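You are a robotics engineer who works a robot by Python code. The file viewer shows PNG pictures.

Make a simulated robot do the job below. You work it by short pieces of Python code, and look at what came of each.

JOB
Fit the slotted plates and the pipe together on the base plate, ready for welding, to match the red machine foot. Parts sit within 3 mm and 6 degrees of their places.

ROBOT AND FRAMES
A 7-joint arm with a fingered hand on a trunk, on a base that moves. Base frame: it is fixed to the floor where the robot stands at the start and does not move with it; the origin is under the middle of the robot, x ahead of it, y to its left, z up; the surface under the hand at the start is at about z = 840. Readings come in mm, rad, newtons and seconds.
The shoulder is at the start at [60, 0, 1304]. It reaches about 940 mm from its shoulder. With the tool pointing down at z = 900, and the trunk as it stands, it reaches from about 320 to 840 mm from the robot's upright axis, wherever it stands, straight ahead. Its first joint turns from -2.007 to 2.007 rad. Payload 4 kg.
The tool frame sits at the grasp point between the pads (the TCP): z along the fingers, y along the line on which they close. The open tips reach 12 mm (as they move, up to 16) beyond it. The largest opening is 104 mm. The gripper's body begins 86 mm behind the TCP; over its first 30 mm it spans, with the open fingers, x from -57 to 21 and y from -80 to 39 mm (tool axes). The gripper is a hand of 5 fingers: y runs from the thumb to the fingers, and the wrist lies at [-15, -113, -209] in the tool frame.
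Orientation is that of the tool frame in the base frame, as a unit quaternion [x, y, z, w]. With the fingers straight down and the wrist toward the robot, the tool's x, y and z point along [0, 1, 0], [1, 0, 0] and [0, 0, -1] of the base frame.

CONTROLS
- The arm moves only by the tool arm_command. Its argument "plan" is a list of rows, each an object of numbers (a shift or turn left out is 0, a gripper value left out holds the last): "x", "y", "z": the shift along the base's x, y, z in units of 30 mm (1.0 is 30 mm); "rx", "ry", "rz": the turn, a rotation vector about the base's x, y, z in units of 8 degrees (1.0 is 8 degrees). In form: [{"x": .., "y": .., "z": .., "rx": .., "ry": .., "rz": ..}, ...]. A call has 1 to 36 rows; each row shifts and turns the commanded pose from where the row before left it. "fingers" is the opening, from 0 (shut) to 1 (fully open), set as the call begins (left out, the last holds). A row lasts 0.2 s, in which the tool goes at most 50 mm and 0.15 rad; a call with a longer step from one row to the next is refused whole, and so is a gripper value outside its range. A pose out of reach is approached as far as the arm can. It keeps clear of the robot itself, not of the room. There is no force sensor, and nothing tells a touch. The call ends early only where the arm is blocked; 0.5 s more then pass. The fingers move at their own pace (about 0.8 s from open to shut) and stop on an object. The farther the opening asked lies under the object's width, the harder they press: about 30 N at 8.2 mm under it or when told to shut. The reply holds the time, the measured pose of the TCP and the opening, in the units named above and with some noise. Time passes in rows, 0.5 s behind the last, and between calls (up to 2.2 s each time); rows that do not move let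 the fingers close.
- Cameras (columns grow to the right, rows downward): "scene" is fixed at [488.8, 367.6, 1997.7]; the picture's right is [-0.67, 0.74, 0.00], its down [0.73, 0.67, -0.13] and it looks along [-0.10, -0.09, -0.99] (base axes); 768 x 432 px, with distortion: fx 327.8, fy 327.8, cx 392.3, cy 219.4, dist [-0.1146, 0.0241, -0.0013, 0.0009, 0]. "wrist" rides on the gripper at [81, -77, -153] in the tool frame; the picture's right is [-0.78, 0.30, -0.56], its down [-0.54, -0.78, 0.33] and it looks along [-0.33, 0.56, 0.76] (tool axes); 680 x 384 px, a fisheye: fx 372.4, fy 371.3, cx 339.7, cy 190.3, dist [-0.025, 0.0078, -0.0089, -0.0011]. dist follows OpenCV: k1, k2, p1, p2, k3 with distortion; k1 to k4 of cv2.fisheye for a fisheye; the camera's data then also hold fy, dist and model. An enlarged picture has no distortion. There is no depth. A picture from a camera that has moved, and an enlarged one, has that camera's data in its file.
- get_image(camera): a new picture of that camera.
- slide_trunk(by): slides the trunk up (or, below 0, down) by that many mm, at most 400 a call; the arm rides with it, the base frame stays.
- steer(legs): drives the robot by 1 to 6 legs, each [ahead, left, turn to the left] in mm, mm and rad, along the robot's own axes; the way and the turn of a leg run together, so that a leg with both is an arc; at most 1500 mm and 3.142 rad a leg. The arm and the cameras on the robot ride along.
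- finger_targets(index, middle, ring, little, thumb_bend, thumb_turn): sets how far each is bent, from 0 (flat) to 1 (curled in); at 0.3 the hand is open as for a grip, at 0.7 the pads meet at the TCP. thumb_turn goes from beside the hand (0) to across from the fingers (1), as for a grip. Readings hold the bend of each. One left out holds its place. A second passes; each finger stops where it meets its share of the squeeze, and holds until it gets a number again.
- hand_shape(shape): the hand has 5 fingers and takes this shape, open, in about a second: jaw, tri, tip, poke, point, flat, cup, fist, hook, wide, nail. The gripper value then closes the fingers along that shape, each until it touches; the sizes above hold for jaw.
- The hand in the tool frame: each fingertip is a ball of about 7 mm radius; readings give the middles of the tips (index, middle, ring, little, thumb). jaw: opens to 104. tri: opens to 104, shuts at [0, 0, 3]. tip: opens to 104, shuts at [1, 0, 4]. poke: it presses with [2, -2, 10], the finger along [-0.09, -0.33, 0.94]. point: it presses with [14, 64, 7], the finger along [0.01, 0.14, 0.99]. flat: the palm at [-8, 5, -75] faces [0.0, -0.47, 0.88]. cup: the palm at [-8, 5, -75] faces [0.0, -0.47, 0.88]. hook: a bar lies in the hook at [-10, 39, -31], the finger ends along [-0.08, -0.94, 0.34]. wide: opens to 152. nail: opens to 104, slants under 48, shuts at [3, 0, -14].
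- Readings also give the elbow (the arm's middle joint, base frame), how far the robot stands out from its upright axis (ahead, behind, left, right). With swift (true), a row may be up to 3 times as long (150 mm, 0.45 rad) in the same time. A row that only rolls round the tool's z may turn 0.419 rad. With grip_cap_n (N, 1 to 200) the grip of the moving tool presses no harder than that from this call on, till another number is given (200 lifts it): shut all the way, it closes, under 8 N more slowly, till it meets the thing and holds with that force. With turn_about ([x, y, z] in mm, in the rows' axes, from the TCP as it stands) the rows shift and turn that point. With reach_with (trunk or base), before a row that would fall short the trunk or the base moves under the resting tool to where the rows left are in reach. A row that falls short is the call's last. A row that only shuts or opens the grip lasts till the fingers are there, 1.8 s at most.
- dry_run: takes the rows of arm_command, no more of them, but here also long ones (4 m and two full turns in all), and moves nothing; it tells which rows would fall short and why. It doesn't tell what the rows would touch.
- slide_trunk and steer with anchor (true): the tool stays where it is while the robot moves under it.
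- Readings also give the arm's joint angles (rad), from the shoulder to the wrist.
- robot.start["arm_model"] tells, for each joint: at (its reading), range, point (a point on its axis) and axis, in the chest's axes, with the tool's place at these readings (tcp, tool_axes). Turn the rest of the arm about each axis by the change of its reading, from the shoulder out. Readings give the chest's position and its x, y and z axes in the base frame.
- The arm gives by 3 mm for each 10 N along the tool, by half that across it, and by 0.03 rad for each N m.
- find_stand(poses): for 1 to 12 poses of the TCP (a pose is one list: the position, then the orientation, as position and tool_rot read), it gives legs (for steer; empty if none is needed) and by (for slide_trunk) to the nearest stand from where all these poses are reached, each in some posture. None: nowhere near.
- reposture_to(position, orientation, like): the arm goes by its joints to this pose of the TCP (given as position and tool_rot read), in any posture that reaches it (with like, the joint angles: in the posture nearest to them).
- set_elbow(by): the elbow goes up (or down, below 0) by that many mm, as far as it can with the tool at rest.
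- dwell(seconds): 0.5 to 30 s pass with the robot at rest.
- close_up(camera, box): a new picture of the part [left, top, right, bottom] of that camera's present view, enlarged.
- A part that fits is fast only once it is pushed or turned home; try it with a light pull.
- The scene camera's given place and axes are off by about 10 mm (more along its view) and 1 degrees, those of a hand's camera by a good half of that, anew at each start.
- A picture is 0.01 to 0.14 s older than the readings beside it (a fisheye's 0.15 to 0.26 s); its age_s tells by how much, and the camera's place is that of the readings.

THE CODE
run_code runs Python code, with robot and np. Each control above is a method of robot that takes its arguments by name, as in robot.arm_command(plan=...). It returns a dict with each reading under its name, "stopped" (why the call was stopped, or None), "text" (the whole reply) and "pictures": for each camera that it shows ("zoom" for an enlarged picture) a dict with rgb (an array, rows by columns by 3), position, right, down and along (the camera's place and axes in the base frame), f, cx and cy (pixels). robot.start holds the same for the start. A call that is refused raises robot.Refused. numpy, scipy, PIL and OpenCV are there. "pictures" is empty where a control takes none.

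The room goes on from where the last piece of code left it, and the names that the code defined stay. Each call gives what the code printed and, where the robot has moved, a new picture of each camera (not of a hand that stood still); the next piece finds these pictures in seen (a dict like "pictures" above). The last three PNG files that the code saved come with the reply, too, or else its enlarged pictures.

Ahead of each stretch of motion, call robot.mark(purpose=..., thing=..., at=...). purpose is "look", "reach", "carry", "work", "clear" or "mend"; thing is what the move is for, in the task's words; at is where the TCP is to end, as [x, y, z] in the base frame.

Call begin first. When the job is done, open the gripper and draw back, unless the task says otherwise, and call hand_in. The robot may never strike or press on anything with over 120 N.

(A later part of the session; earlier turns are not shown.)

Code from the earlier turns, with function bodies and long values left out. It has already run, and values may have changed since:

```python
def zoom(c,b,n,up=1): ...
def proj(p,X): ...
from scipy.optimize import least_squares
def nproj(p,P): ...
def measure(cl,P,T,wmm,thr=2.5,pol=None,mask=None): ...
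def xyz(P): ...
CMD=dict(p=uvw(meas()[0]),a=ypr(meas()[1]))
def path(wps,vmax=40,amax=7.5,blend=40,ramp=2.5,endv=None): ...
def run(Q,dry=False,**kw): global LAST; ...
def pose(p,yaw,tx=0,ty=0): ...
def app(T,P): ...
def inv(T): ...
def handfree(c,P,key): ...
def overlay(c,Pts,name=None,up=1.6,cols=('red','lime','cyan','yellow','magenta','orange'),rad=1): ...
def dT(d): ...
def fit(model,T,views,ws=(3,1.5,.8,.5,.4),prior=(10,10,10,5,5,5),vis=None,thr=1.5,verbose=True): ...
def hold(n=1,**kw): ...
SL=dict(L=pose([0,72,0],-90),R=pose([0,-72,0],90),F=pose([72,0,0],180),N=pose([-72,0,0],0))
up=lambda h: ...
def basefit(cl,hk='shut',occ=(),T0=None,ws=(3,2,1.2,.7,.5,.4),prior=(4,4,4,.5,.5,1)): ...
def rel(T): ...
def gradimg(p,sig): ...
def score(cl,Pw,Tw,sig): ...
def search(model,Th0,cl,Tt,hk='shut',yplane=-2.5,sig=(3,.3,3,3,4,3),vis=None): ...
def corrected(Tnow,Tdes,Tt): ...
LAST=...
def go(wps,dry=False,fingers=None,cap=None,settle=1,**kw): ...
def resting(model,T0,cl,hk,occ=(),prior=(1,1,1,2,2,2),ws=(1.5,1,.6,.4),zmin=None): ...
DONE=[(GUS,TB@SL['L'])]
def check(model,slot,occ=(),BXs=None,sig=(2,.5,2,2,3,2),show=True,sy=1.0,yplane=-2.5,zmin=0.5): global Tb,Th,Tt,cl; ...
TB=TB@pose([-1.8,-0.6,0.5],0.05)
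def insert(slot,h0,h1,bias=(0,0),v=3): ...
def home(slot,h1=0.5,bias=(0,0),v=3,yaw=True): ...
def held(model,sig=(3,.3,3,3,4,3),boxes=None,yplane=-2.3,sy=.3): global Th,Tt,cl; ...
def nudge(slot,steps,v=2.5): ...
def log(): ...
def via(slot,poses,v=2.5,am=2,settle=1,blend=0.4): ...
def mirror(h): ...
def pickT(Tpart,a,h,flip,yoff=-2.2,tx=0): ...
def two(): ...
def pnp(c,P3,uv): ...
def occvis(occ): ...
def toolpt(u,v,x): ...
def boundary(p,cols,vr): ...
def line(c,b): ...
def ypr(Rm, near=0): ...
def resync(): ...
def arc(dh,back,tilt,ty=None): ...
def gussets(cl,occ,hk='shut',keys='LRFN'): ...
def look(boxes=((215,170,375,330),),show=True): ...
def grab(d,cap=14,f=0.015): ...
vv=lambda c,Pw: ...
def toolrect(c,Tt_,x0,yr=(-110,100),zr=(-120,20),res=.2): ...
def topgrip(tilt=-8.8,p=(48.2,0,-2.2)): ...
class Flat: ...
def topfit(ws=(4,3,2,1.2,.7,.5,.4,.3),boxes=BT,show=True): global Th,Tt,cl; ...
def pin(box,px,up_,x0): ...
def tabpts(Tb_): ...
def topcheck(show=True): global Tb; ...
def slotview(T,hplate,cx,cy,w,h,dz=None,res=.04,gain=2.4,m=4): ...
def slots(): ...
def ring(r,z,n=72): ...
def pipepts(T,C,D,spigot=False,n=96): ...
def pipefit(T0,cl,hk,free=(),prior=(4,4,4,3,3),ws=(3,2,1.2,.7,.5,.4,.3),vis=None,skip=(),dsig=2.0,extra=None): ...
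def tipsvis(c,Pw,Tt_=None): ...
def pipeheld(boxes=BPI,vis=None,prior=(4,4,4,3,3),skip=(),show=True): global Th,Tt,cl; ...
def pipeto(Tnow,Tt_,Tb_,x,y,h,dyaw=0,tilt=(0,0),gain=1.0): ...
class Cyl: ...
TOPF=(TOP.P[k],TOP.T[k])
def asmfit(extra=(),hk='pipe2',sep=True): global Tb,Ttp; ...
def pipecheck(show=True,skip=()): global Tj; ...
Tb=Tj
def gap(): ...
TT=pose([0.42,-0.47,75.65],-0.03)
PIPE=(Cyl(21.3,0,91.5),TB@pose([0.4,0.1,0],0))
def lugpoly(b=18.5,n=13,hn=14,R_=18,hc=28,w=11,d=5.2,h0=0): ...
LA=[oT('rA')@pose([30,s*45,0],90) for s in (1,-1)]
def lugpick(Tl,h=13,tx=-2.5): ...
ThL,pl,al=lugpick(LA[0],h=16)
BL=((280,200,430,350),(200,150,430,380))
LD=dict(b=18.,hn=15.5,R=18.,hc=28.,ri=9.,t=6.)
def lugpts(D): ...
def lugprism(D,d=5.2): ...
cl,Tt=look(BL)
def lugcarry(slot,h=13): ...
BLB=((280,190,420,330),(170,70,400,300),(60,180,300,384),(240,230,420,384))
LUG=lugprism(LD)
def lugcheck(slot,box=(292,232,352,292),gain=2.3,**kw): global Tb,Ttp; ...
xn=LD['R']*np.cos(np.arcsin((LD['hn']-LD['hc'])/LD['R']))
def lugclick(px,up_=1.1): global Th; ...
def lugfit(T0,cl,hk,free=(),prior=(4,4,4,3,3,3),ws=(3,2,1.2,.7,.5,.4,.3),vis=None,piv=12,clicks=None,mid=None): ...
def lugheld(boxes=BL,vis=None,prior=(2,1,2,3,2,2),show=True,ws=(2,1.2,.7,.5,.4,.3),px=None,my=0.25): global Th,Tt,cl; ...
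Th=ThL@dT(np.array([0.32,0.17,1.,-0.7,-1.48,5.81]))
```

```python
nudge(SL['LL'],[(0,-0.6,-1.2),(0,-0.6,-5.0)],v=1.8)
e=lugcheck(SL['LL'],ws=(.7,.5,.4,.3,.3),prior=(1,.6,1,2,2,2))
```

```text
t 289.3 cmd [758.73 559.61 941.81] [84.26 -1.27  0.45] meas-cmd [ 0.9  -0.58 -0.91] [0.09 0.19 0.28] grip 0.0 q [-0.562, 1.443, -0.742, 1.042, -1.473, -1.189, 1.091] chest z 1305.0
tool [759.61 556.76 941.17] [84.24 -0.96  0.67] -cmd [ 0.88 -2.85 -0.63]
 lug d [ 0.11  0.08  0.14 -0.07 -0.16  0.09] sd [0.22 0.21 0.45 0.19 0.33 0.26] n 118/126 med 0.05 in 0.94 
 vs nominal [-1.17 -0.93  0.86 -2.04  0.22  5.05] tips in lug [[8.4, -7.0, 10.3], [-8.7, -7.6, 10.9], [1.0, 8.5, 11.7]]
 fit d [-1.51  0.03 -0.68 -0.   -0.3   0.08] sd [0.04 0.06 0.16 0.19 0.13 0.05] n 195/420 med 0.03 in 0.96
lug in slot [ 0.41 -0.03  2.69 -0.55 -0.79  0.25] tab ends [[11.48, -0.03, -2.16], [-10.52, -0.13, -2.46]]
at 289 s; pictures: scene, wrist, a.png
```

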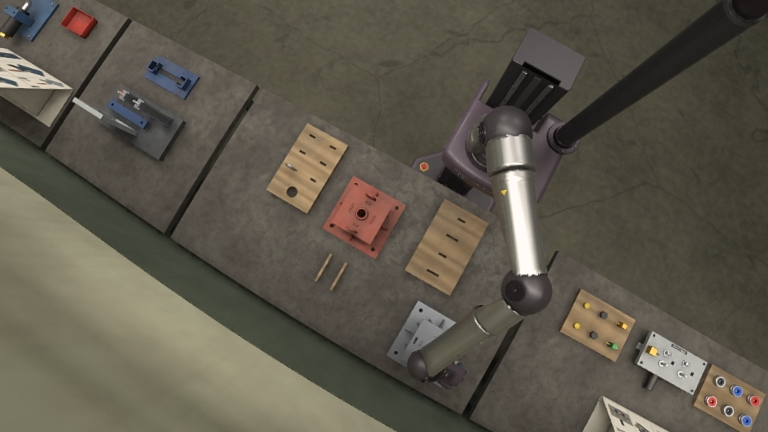

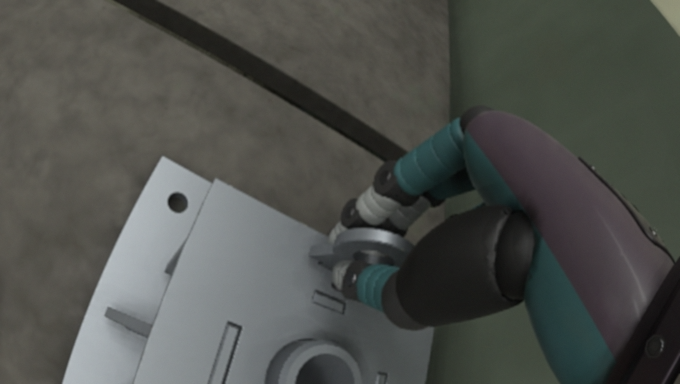

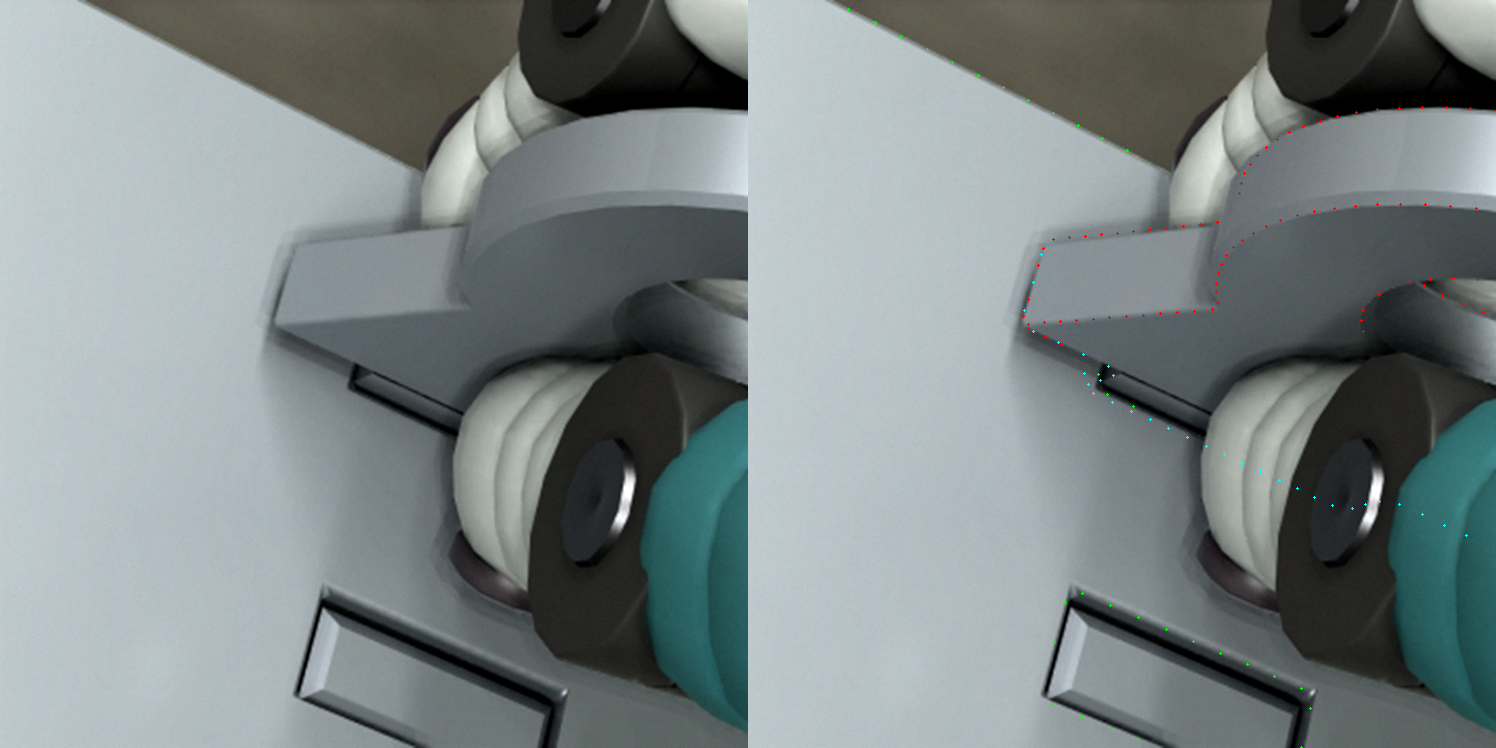

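```python
nudge(SL['LL'],[(-0.2,0,-2.4)],v=1.8)
robot.mark(purpose='clear',thing='lug plate',at=[float(v) for v in xyz(CMD['p']+[0,0,65])])
hold(1,fingers=0.24)
def lugrest(slot):
    global cl,Tt,Tb,Ttp
    cl,Tt=look(BLB)
    Ttp=fit(TOPF,TB@TT,[(cl,'lug')],ws=(3,2,1.2,.7,.5,.4,.3),prior=(4,4,4,.4,.4,1),vis=occvis([(LUG,TB@slot),(Cyl(22.5,0,92),PIPE[1])]+DONE[10:]),thr=1.5); Tb=Ttp@inv(TT)
    T,_=lugfit(Tb@slot,cl,'o24',prior=(1,1,1,2,1,2),ws=(1.2,.7,.5,.4,.3),piv=0); print('lug in slot',rel(inv(Tb@slot)@T),'tips',app(inv(T)@Tt,np.array(LAST['fingertips'],float)[[0,1,4]]).round(1).tolist())
    z=dict(cl[0]); z['rgb']=np.clip(z['rgb']*1.7,0,255).astype('uint8'); overlay(z,[lugfit.pts],'a.png',up=1.3)
lugrest(SL['LL'])
```

```text
t 290.2 cmd [758.94 559.61 939.41] [84.26 -1.27  0.45] meas-cmd [ 1.09 -0.16  1.19] [-0.03  0.19  0.28] grip 0.0 q [-0.56, 1.445, -0.74, 1.04, -1.471, -1.187, 1.089] chest z 1305.0
t 291.6 cmd [758.94 559.61 939.41] [84.26 -1.27  0.45] meas-cmd [ 2.4  -2.09  0.19] [-0.03  0.42  0.3 ] grip 25.7 q [-0.56, 1.447, -0.74, 1.038, -1.471, -1.187, 1.089] chest z 1305.0
tool [761.19 557.49 939.16] [84.24 -1.09  0.59] -cmd [ 2.25 -2.12 -0.25]
 fit d [ 0.25  1.18  0.38 -0.02 -0.31  0.08] sd [0.04 0.09 0.17 0.21 0.14 0.05] n 147/386 med 0.02 in 0.99
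 lug d [ 0.41 -0.29  0.34  0.09 -0.5   0.49] sd [0.23 0.19 0.44 0.17 0.29 0.17] n 140/162 med 0.04 in 0.98 
lug in slot [ 0.41 -0.29  0.34  0.09 -0.5   0.49] tips [[8.3, -20.7, 11.5], [-9.6, -20.1, 10.1], [2.7, 20.0, 10.8]]
at 292 s; pictures: scene, wrist, a.png
```

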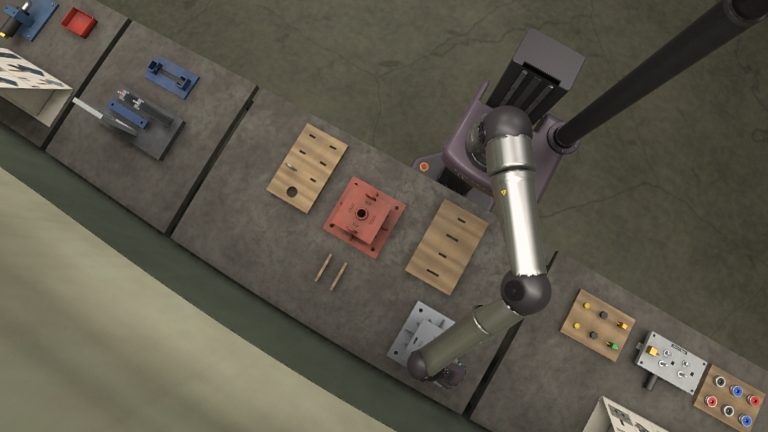

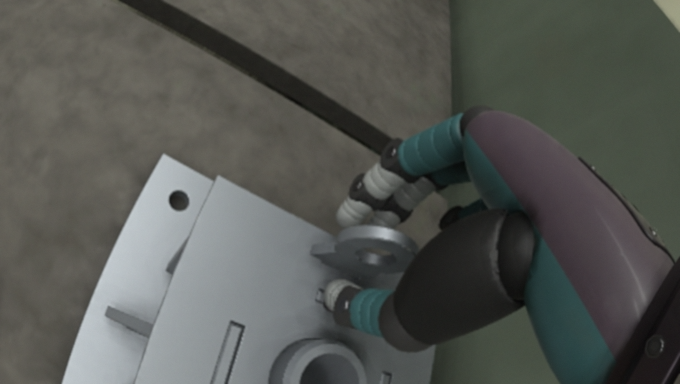

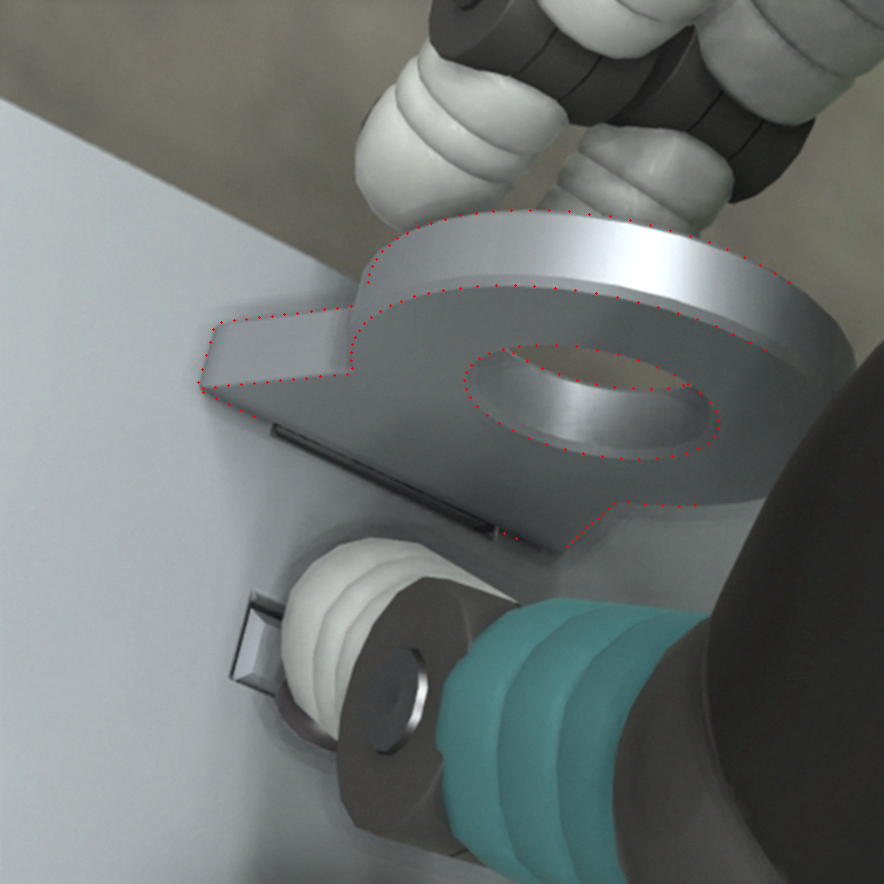

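```python
DONE.append((LUG,TB@SL['LL']))
ThL,pl,al=lugpick(LA[1],h=16); print(pl,al)
pt=np.array([465.45,-240.9,874.5]); at_=np.array([0.28,-2.47,0.0])
p0=CMD['p'].copy(); a0=CMD['a'].copy()
W=[(p0+[0,0,78],a0),(np.array([600,70,1012]),a0*0.35+at_*0.65),(pt+[3,8,100],at_),(pt,at_)]
kw=dict(blend=[26,140,52],ramp=2.8)
Q=path(W,**kw); print(Q[:,:4].round(0).tolist())
go(W,dry=True,**kw)
```

```text
[ 466.26 -242.72  872.26] [-0.22 -2.5   0.  ]
[[759.0, 560.0, 949.0, 84.0], [759.0, 560.0, 973.0, 84.0], [757.0, 555.0, 1009.0, 84.0], [746.0, 520.0, 1017.0, 80.0], [734.0, 483.0, 1017.0, 76.0], [722.0, 445.0, 1016.0, 72.0], [710.0, 408.0, 1016.0, 67.0], [698.0, 371.0, 1015.0, 63.0], [686.0, 334.0, 1015.0, 59.0], [674.0, 297.0, 1015.0, 55.0], [662.0, 260.0, 1014.0, 51.0], [650.0, 223.0, 1014.0, 47.0], [638.0, 186.0, 1013.0, 43.0], [625.0, 149.0, 1012.0, 39.0], [612.0, 112.0, 1011.0, 35.0], [599.0, 76.0, 1009.0, 31.0], [585.0, 39.0, 1006.0, 27.0], [570.0, 3.0, 1003.0, 23.0], [555.0, -33.0, 999.0, 20.0], [540.0, -68.0, 995.0, 16.0], [525.0, -104.0, 990.0, 13.0], [509.0, -139.0, 986.0, 9.0], [494.0, -175.0, 982.0, 6.0], [479.0, -209.0, 973.0, 3.0], [469.0, -233.0, 945.0, 1.0], [466.0, -238.0, 908.0, 0.0], [466.0, -240.0, 884.0, 0.0], [465.0, -241.0, 875.0, 0.0]]
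29 every row is in reach
fingertips at the last pose, as now bent (base frame): [[525.0, -120.0, 872.0], [530.0, -137.0, 872.0], [505.0, -159.0, 931.0], [506.0, -170.0, 936.0], [488.0, -138.0, 871.0]]
at 292 s; pictures: scene, wrist
```

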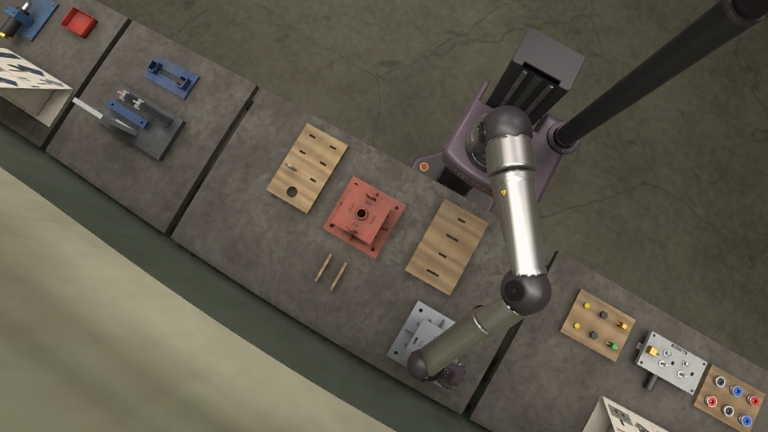

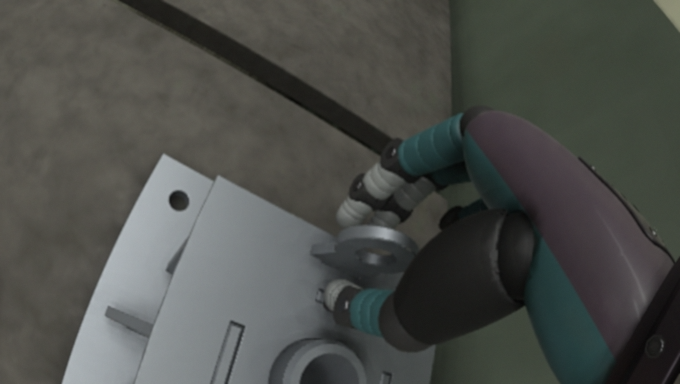

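```python
robot.mark(purpose='reach',thing='lug plate',at=[float(v) for v in xyz(pl)])
W[0]=(p0+[0,0,82],a0)
go(W,fingers=0.32,**kw)
cl,Tt=look(BL)
Tl,_=lugfit(LA[1]@pose([0.5,-0.5,0],0),cl,'o24',prior=(3,3,2,.5,.5,2)); e=rel(inv(Tt@ThL)@Tl); print('lug vs wanted',e,'tips in lug',app(inv(Tl)@Tt,np.array(LAST['fingertips'])[[0,1,4]]).round(1).tolist())
overlay(cl[0],[lugfit.pts],'a.png',up=1.2)
```

```text
t 298.5 cmd [ 465.45 -240.9   874.5 ] [ 0.28 -2.47  0.  ] meas-cmd [ 2.55 -1.14 -0.3 ] [ 0.03 -0.    0.21] grip 32.9 q [0.939, 1.7, -0.948, 0.841, -1.197, -1.257, 1.096] chest z 1305.7
tool [ 467.74 -241.52  873.16] [ 0.13 -2.43  0.16] -cmd [ 2.29 -0.62 -1.34]
 lug d [ 1.7  -0.84  0.29 -0.03 -0.04 -0.03] sd [0.18 0.19 0.36 0.16 0.25 0.16] n 151/164 med 0.03 in 0.97 
lug vs wanted [ 0.97  0.11 -0.62 -0.1   0.12 -0.4 ] tips in lug [[8.2, -25.2, 13.5], [-10.4, -26.4, 13.6], [-1.6, 22.9, 11.9]]
at 299 s; pictures: scene, wrist, a.png
```

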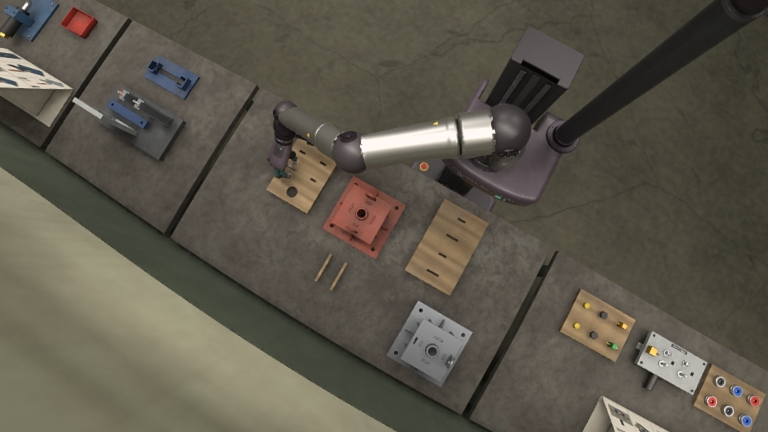

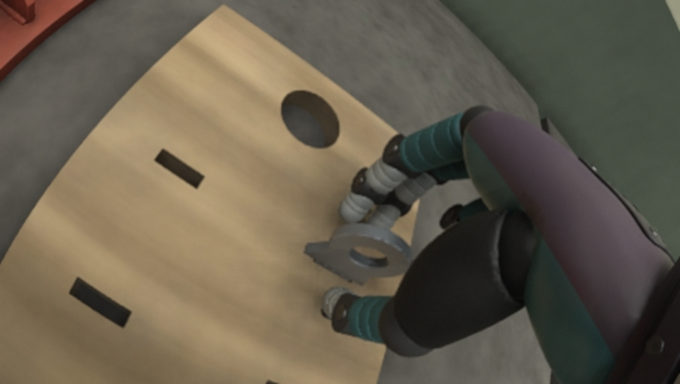

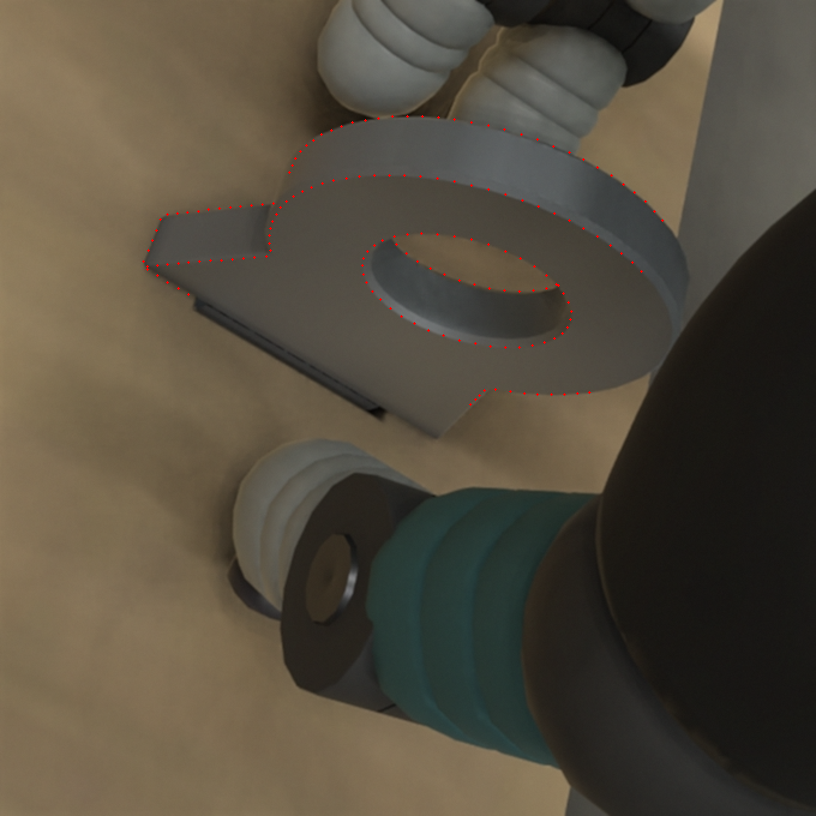

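```python
grab((-0.1,1.0,-0.5),cap=12)
Th=ThL.copy(); T=lugheld(prior=(2,1,2,3,2,4))
```

```text
t 299.6 cmd [ 465.35 -239.9   874.  ] [ 0.28 -2.47  0.  ] meas-cmd [ 2.53 -1.3  -0.2 ] [ 0.03 -0.    0.21] grip 6.8 q [0.935, 1.698, -0.948, 0.846, -1.196, -1.257, 1.094] chest z 1305.7
t 300.5 cmd [ 465.35 -239.9   874.  ] [ 0.28 -2.47  0.  ] meas-cmd [ 2.43 -1.27 -0.5 ] [ 0.03 -0.02  0.37] grip 1.9 q [0.935, 1.7, -0.948, 0.846, -1.196, -1.257, 1.094] chest z 1305.7
[[9.3, 4.4, 4.9], [-9.3, 5.2, 3.1], [-23.5, -6.6, -59.9], [-35.7, -7.9, -67.2], [-1.1, -11.4, 2.6]] [0.69, 0.71, 0.98, 1.0, 0.67, 1.0]
tool [ 466.6  -241.27  872.32] [ 0.11 -2.41  0.17] -cmd [ 1.25 -1.37 -1.68]
 lug d [-1.48  0.84  0.57  1.04  0.36  3.67] sd [0.22 0.25 0.48 0.22 0.33 0.22] n 120/127 med 0.04 in 0.97 
 vs nominal [-1.56  1.06  0.57  1.04  0.36  3.67] tips in lug [[10.3, -7.8, 11.0], [-8.3, -7.3, 12.7], [0.9, 8.8, 12.3]]
at 301 s; pictures: scene, wrist, a.png
```

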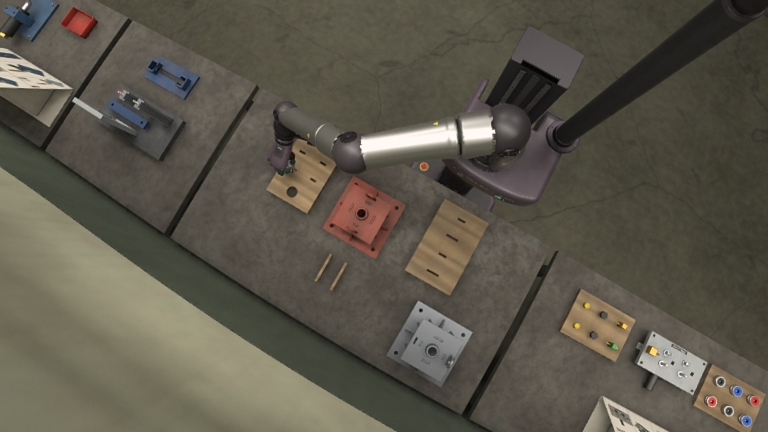

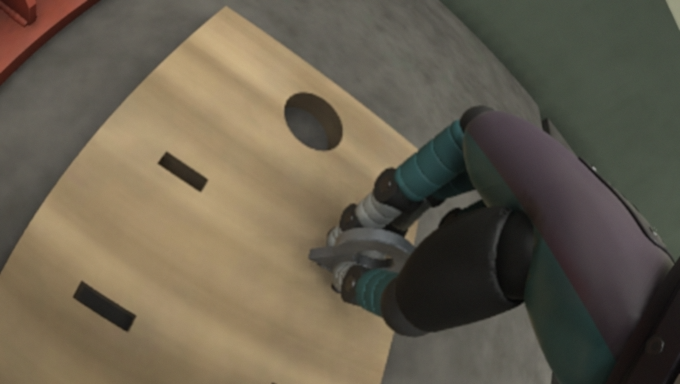

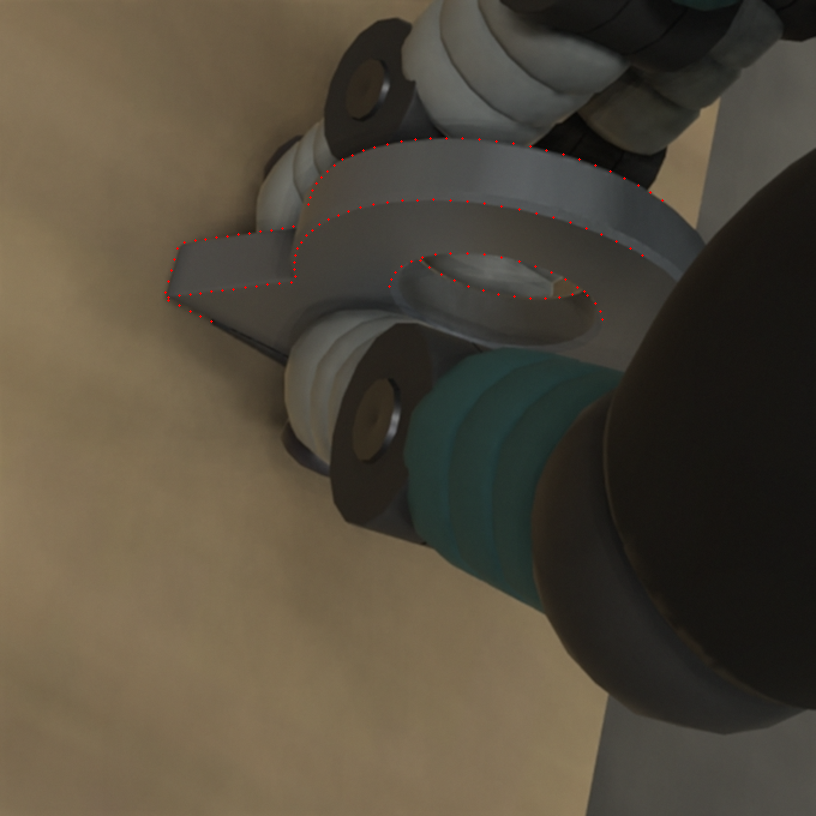

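```python
W=lugcarry(SL['LR'],h=11.5); kw=dict(blend=[24,120,24],ramp=3)
W[1]=(np.array([650,-45,972]),W[1][1]); W[2]=(W[2][0]*[1,1,0]+[0,0,974],W[2][1])
print(W)
go(W,dry=True,**kw); go(W,**kw)
Th0=Th.copy()
e=lugcheck(SL['LR'],ws=(2,1.2,.7,.5,.4,.3),prior=(1.5,1,1.5,3,2,3))
```

```text
[(array([ 465.35, -239.9 ,  919.  ]), array([ 0.28, -2.47,  0.  ])), (array([650, -45, 972]), array([24.08, -2.77,  0.11])), (array([752.72, 405.81, 974.  ]), array([85.29, -3.53,  0.39])), (array([756.72, 435.81, 951.02]), array([85.29, -3.53,  0.39]))]
24 every row is in reach
fingertips at the last pose, as now bent (base frame): [[634.0, 594.0, 947.0], [651.0, 599.0, 949.0], [669.0, 584.0, 1011.0], [681.0, 584.0, 1018.0], [646.0, 581.0, 949.0]]
t 306.8 cmd [756.72 435.81 951.02] [85.29 -3.53  0.39] meas-cmd [ 2.64 -2.94  0.98] [-0.13  0.17 -0.05] grip 0.8 q [-0.377, 1.426, -0.784, 1.121, -1.48, -1.361, 0.876] chest z 1304.0
tool [758.81 433.09 950.57] [85.06 -3.39  0.38] -cmd [ 2.09 -2.72 -0.45]
 lug d [-0.37 -0.28 -0.18 -0.53 -0.96  2.47] sd [0.25 0.26 0.5  0.22 0.36 0.24] n 112/125 med 0.04 in 0.95 
 vs nominal [-1.7   0.66  0.39  0.55 -0.65  6.13] tips in lug [[10.7, -7.3, 11.2], [-8.2, -6.7, 13.0], [2.9, 8.2, 11.8]]
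 fit d [-0.61  1.53 -0.96 -0.04  0.11  0.13] sd [0.04 0.11 0.16 0.07 0.11 0.04] n 234/264 med 0.03 in 0.96
lug in slot [-0.41  2.12 11.79 -0.44 -0.85  2.11] tab ends [[10.66, 2.49, 6.96], [-11.32, 1.68, 6.63]]
at 307 s; pictures: scene, wrist, a.png
```

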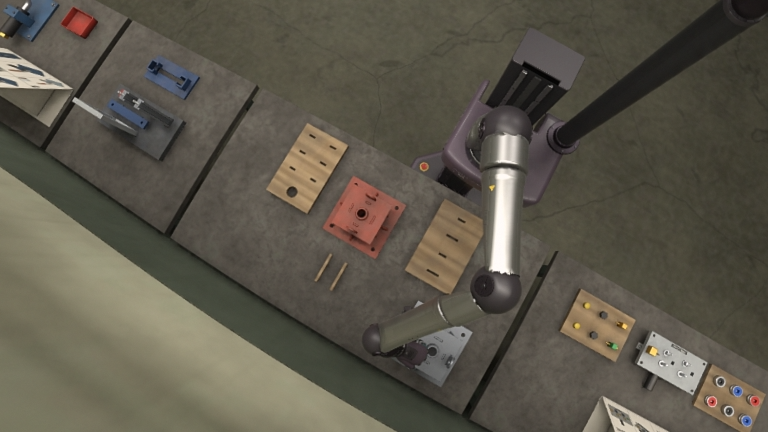

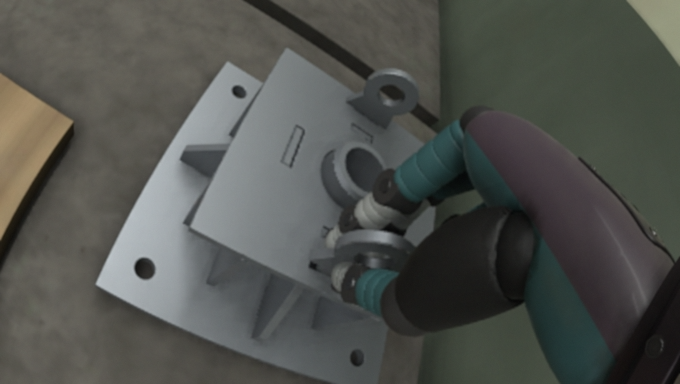

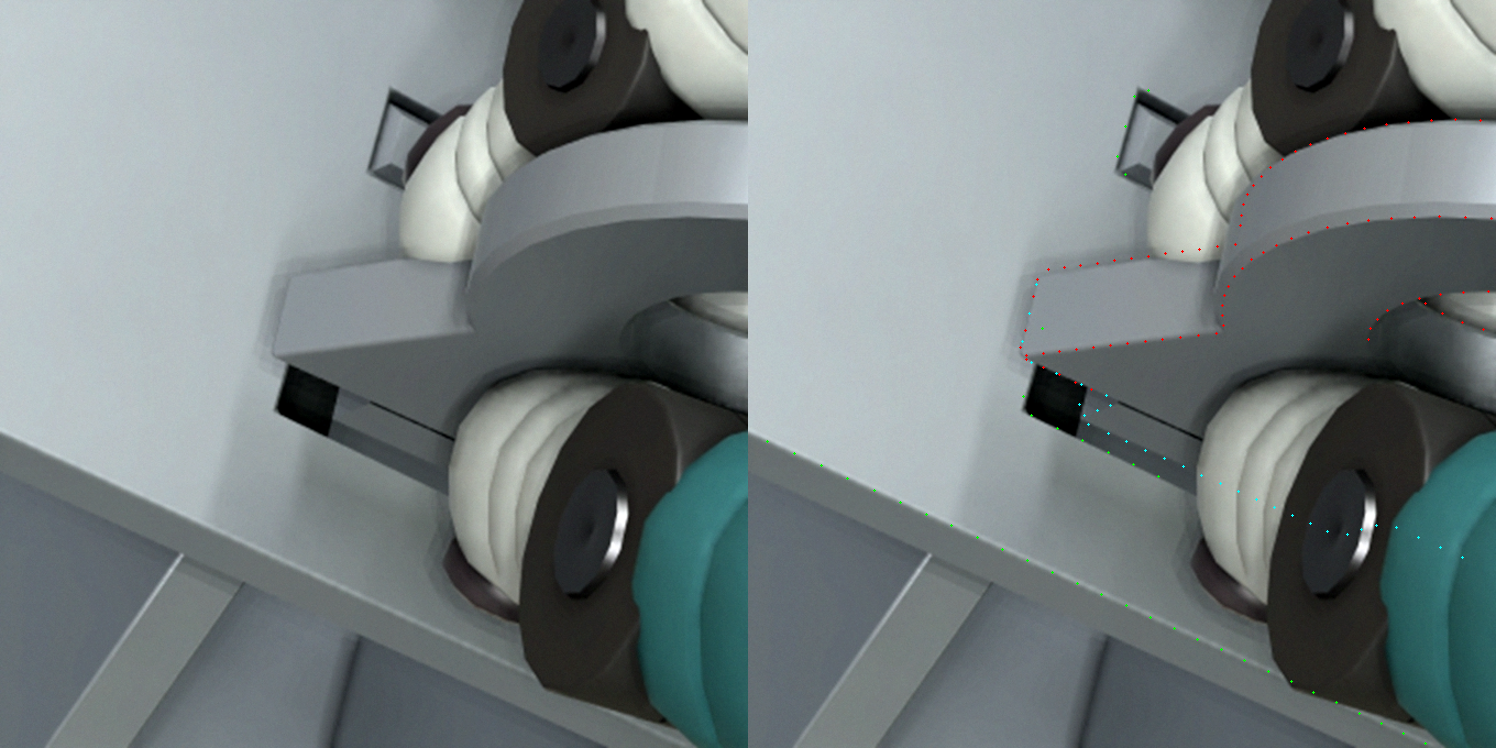

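```python
via(SL['LR'],[(0.1,0.1,9.3,-0.3,-0.4,0),(0.1,0.1,7.3,-0.3,-0.4,0)],v=2.5,am=1.2)
e=lugcheck(SL['LR'],ws=(.6,.4,.3,.3),prior=(1,.6,1,2,2,2))
```

```text
t 308.0 cmd [756.2  437.94 946.5 ] [83.19 -3.42 -0.07] meas-cmd [ 2.54 -2.36  0.4 ] [-0.1   0.33 -0.09] grip 0.5 q [-0.391, 1.422, -0.777, 1.152, -1.456, -1.325, 0.874] chest z 1304.0
tool [760.25 436.06 946.79] [83.09 -3.34 -0.18] -cmd [ 4.05 -1.88  0.28]
 lug d [-0.52 -0.23 -0.64  1.23  0.31  1.81] sd [0.23 0.21 0.44 0.2  0.34 0.23] n 114/126 med 0.04 in 0.95 
 vs nominal [-2.28  0.63 -0.25  1.75 -0.28  7.94] tips in lug [[9.0, -6.8, 12.3], [-7.4, -8.5, 13.3], [2.6, 8.1, 12.1]]
 fit d [ 1.95  1.63 -0.9   0.16  0.04  0.12] sd [0.05 0.13 0.21 0.1  0.11 0.04] n 206/240 med 0.02 in 0.98
lug in slot [ 0.08 -0.71  7.54  1.07 -0.05  1.94] tab ends [[11.08, -0.25, 2.56], [-10.91, -0.99, 2.53]]
at 308 s; pictures: scene, wrist, a.png
```

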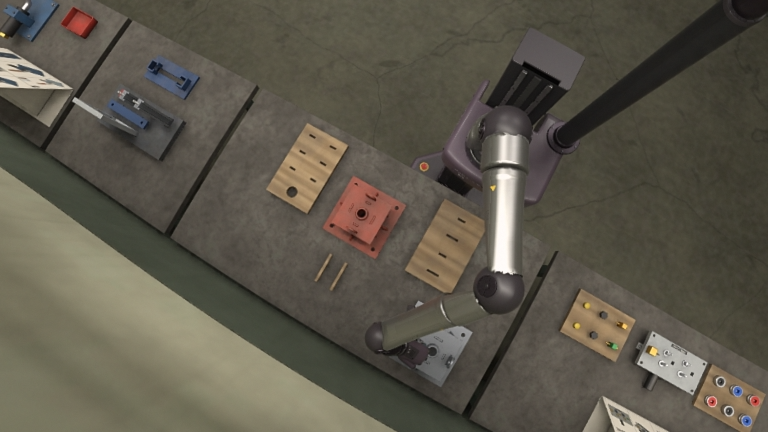

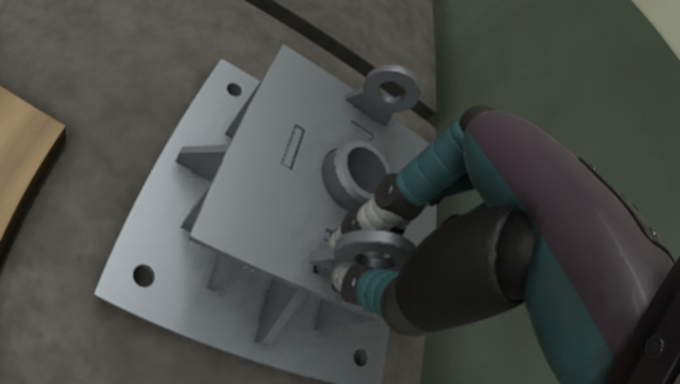

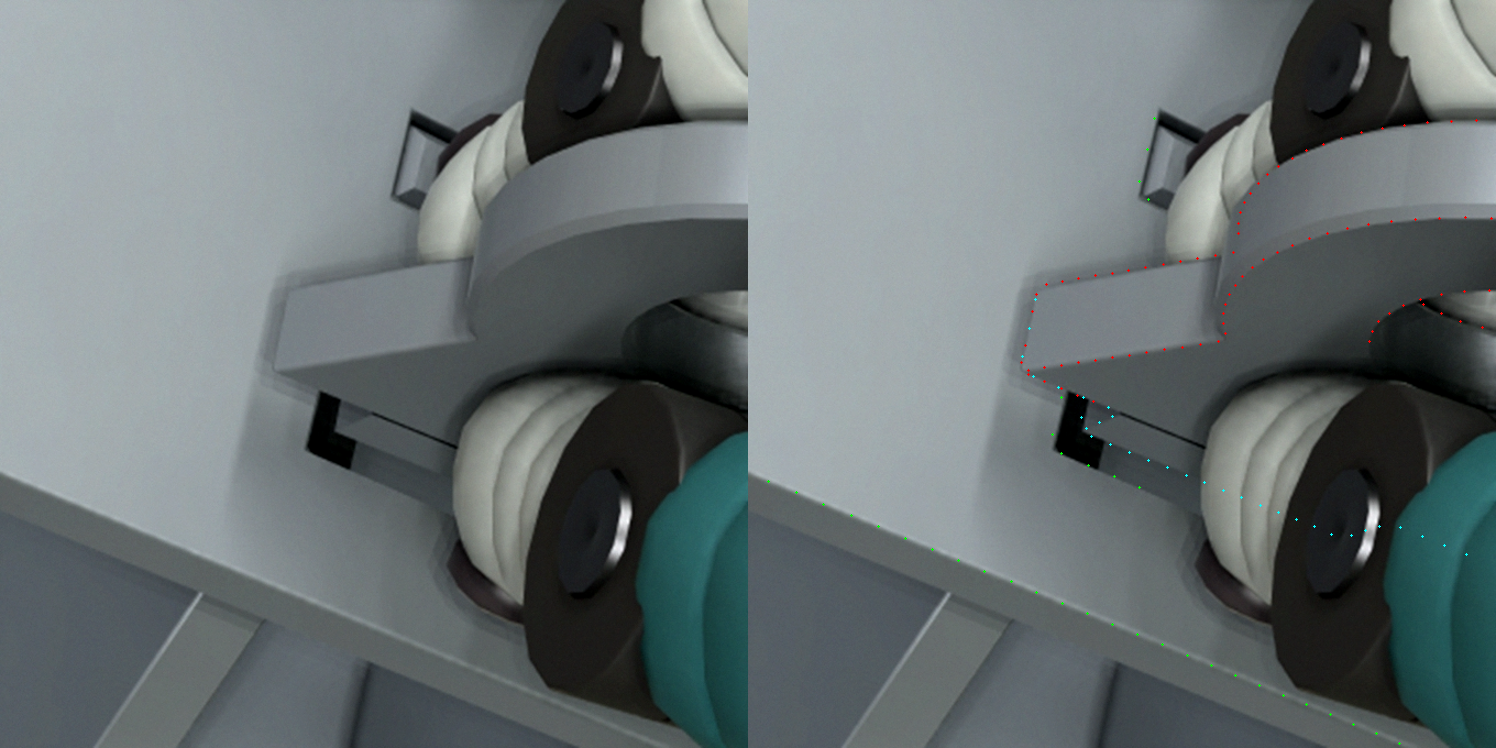

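```python
via(SL['LR'],[(0.05,-0.05,6.6,0.7,0,0),(0.05,-0.05,3.0,0.7,0,0)],v=1.6,am=1.0)
e=lugcheck(SL['LR'],ws=(.7,.5,.4,.3,.3),prior=(1,.6,1,2,2,2))
```

```text
t 309.3 cmd [756.28 437.25 941.97] [81.25 -3.79 -0.08] meas-cmd [ 1.22 -2.21  0.03] [-0.    0.01 -0.05] grip 0.7 q [-0.396, 1.445, -0.787, 1.157, -1.408, -1.318, 0.876] chest z 1307.4
tool [758.14 435.15 942.04] [81.14 -3.75 -0.22] -cmd [ 1.86 -2.11  0.06]
 lug d [ 0.03 -0.15 -0.05  1.13 -0.48 -0.91] sd [0.23 0.2  0.41 0.2  0.33 0.2 ] n 114/128 med 0.03 in 0.97 
 vs nominal [-2.16  0.74 -0.3   2.91 -0.66  7.04] tips in lug [[9.0, -6.5, 12.4], [-6.6, -8.5, 13.4], [2.4, 8.3, 12.0]]
 fit d [-0.52  1.45 -0.54  0.04  0.02  0.08] sd [0.05 0.12 0.17 0.08 0.12 0.04] n 195/238 med 0.02 in 0.97
lug in slot [-0.16  0.13  2.25  1.69 -0.47 -0.88] tab ends [[10.88, 0.11, -2.66], [-11.12, 0.45, -2.84]]
at 309 s; pictures: scene, wrist, a.png
```

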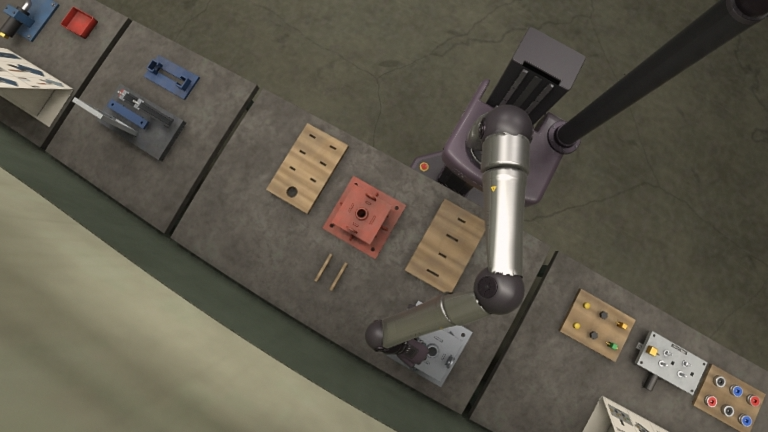

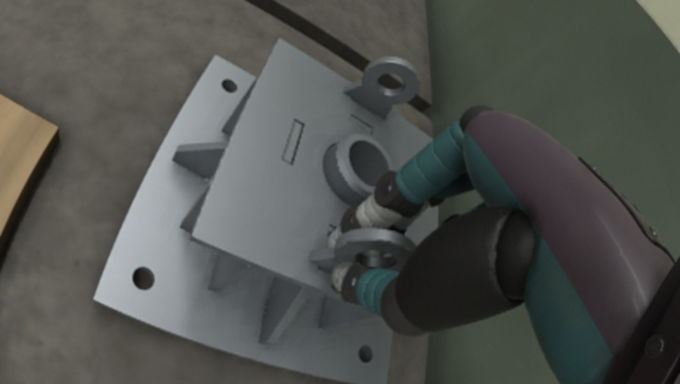

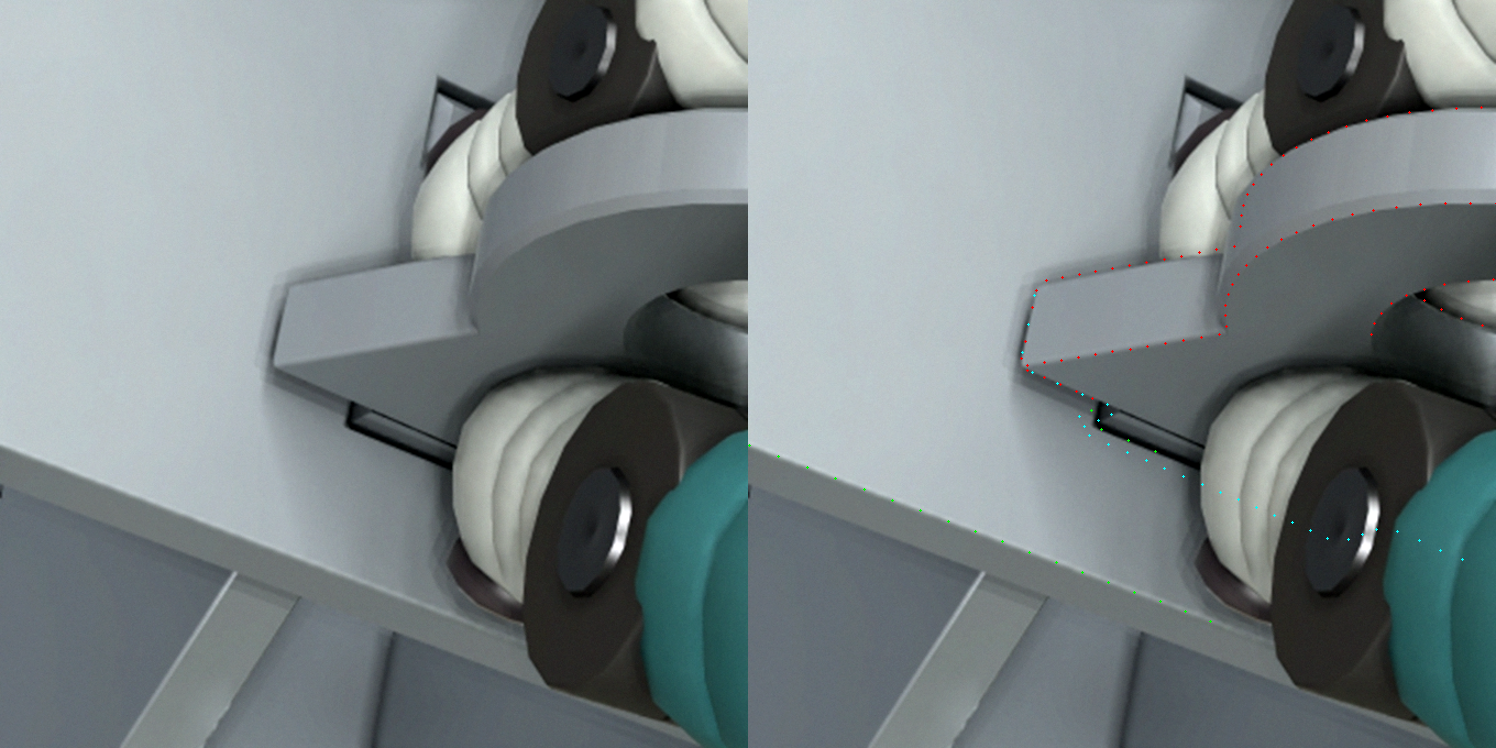

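```python
nudge(SL['LR'],[(0,0,-2.1)],v=1.8)
robot.mark(purpose='clear',thing='lug plate',at=[float(v) for v in xyz(CMD['p']+[-110,-40,130])])
hold(1,fingers=0.24)
lugrest(SL['LR'])
```

```text
t 310.1 cmd [756.28 437.25 939.87] [81.25 -3.79 -0.08] meas-cmd [ 1.25 -1.61  1.63] [-0.    0.02 -0.17] grip 0.7 q [-0.396, 1.445, -0.785, 1.161, -1.407, -1.316, 0.873] chest z 1307.4
t 311.8 cmd [756.28 437.25 939.87] [81.25 -3.79 -0.08] meas-cmd [ 1.9  -1.45  1.33] [-0.    0.02 -0.17] grip 26.2 q [-0.396, 1.447, -0.785, 1.161, -1.407, -1.316, 0.871] chest z 1307.4
tool [756.78 435.21 940.56] [81.12 -3.78 -0.19] -cmd [ 0.5  -2.04  0.68]
 fit d [-1.21  1.33  0.44  0.07  0.    0.07] sd [0.05 0.12 0.17 0.09 0.15 0.04] n 183/231 med 0.02 in 0.97
 lug d [ 0.2   0.23  0.79  0.07 -0.03 -0.51] sd [0.25 0.19 0.42 0.18 0.3  0.17] n 137/154 med 0.04 in 0.96 
lug in slot [ 0.2   0.23  0.79  0.07 -0.03 -0.51] tips [[9.2, -23.6, 12.8], [-9.0, -20.0, 13.6], [5.2, 18.0, 11.0]]
at 312 s; pictures: scene, wrist, a.png
```

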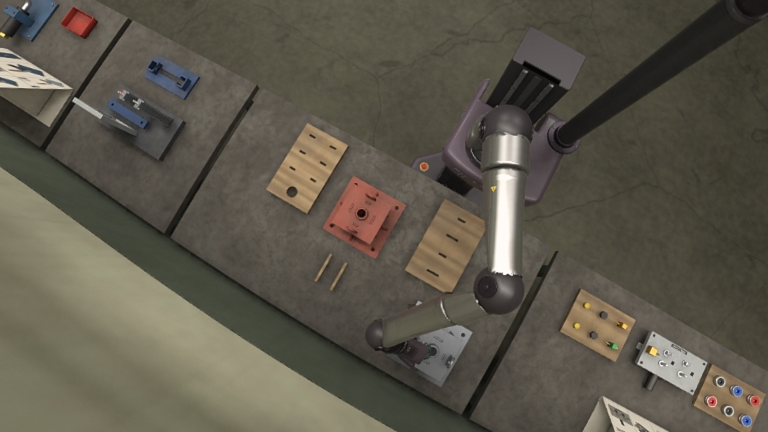

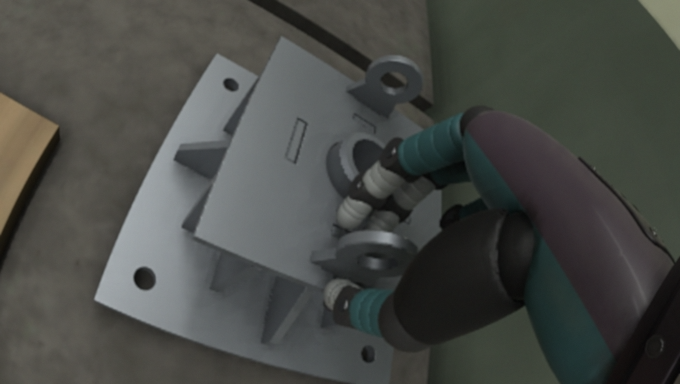

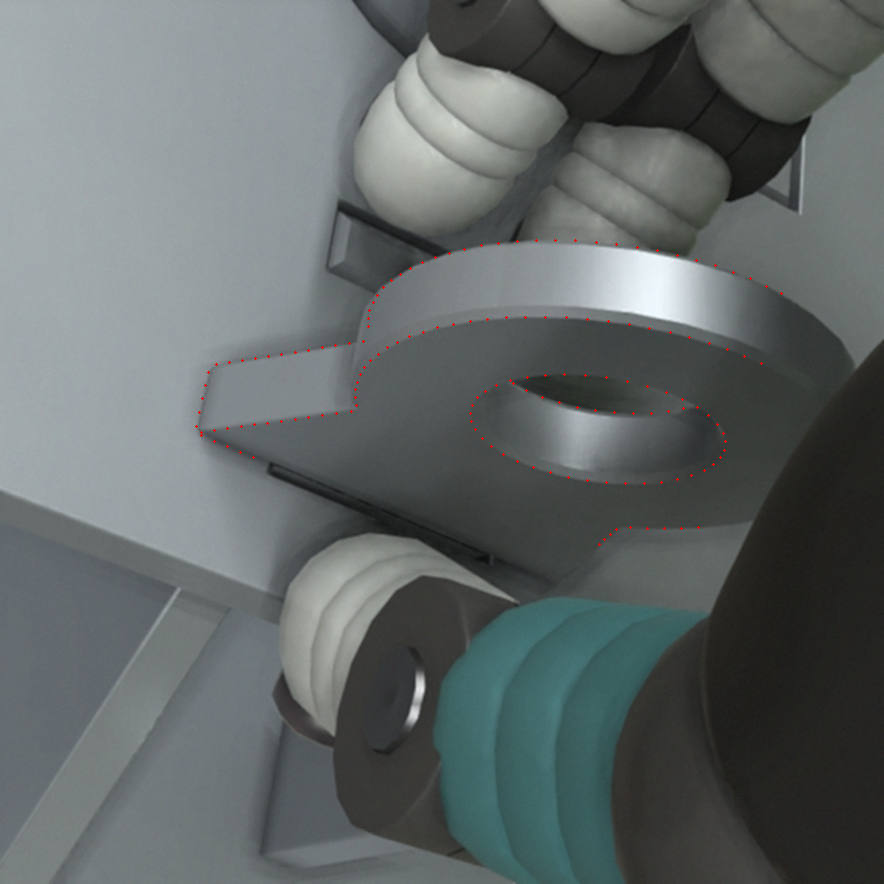

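```python
DONE.append((LUG,TB@SL['LR']))
p0=CMD['p'].copy(); a0=CMD['a'].copy()
pe=np.array([690,335,1060.])
robot.mark(purpose='clear',thing='machine foot assembly',at=[float(v) for v in xyz(pe)])
W=[(p0+[0,0,85],a0),(pe,[70,-3.8,0])]
Q=path(W,vmax=30,blend=25); k=int(np.argmax(Q[:,2]>1005))+1
run(Q[:k]); run(np.vstack([Q[k:],Q[-1:]]),fingers=1.0)
z1=zoom('scene',[385,298,478,390],'a',2)
z2=zoom('scene',[320,170,412,262],'b',2)
```

```text
t 313.2 cmd [ 750.73  428.7  1024.74] [80.31 -3.79 -0.07] meas-cmd [ 0.9   1.72 -0.14] [-0.2   0.24  0.1 ] grip 26.2 q [-0.442, 1.271, -0.848, 1.283, -1.487, -1.386, 0.929] chest z 1307.3
t 314.6 cmd [ 690.  335. 1060.] [70.  -3.8  0. ] meas-cmd [ 2.25 -0.64 -0.2 ] [ 0.02  0.24 -0.  ] grip 102.3 q [-0.393, 1.127, -0.934, 1.602, -1.494, -1.442, 0.794] chest z 1305.3
a 1444.9 204.3 -349.1 (435, 768, 3)
b 1539.0 508.8 233.5 (435, 768, 3)
at 315 s; pictures: scene, wrist, a.png, b.png
```

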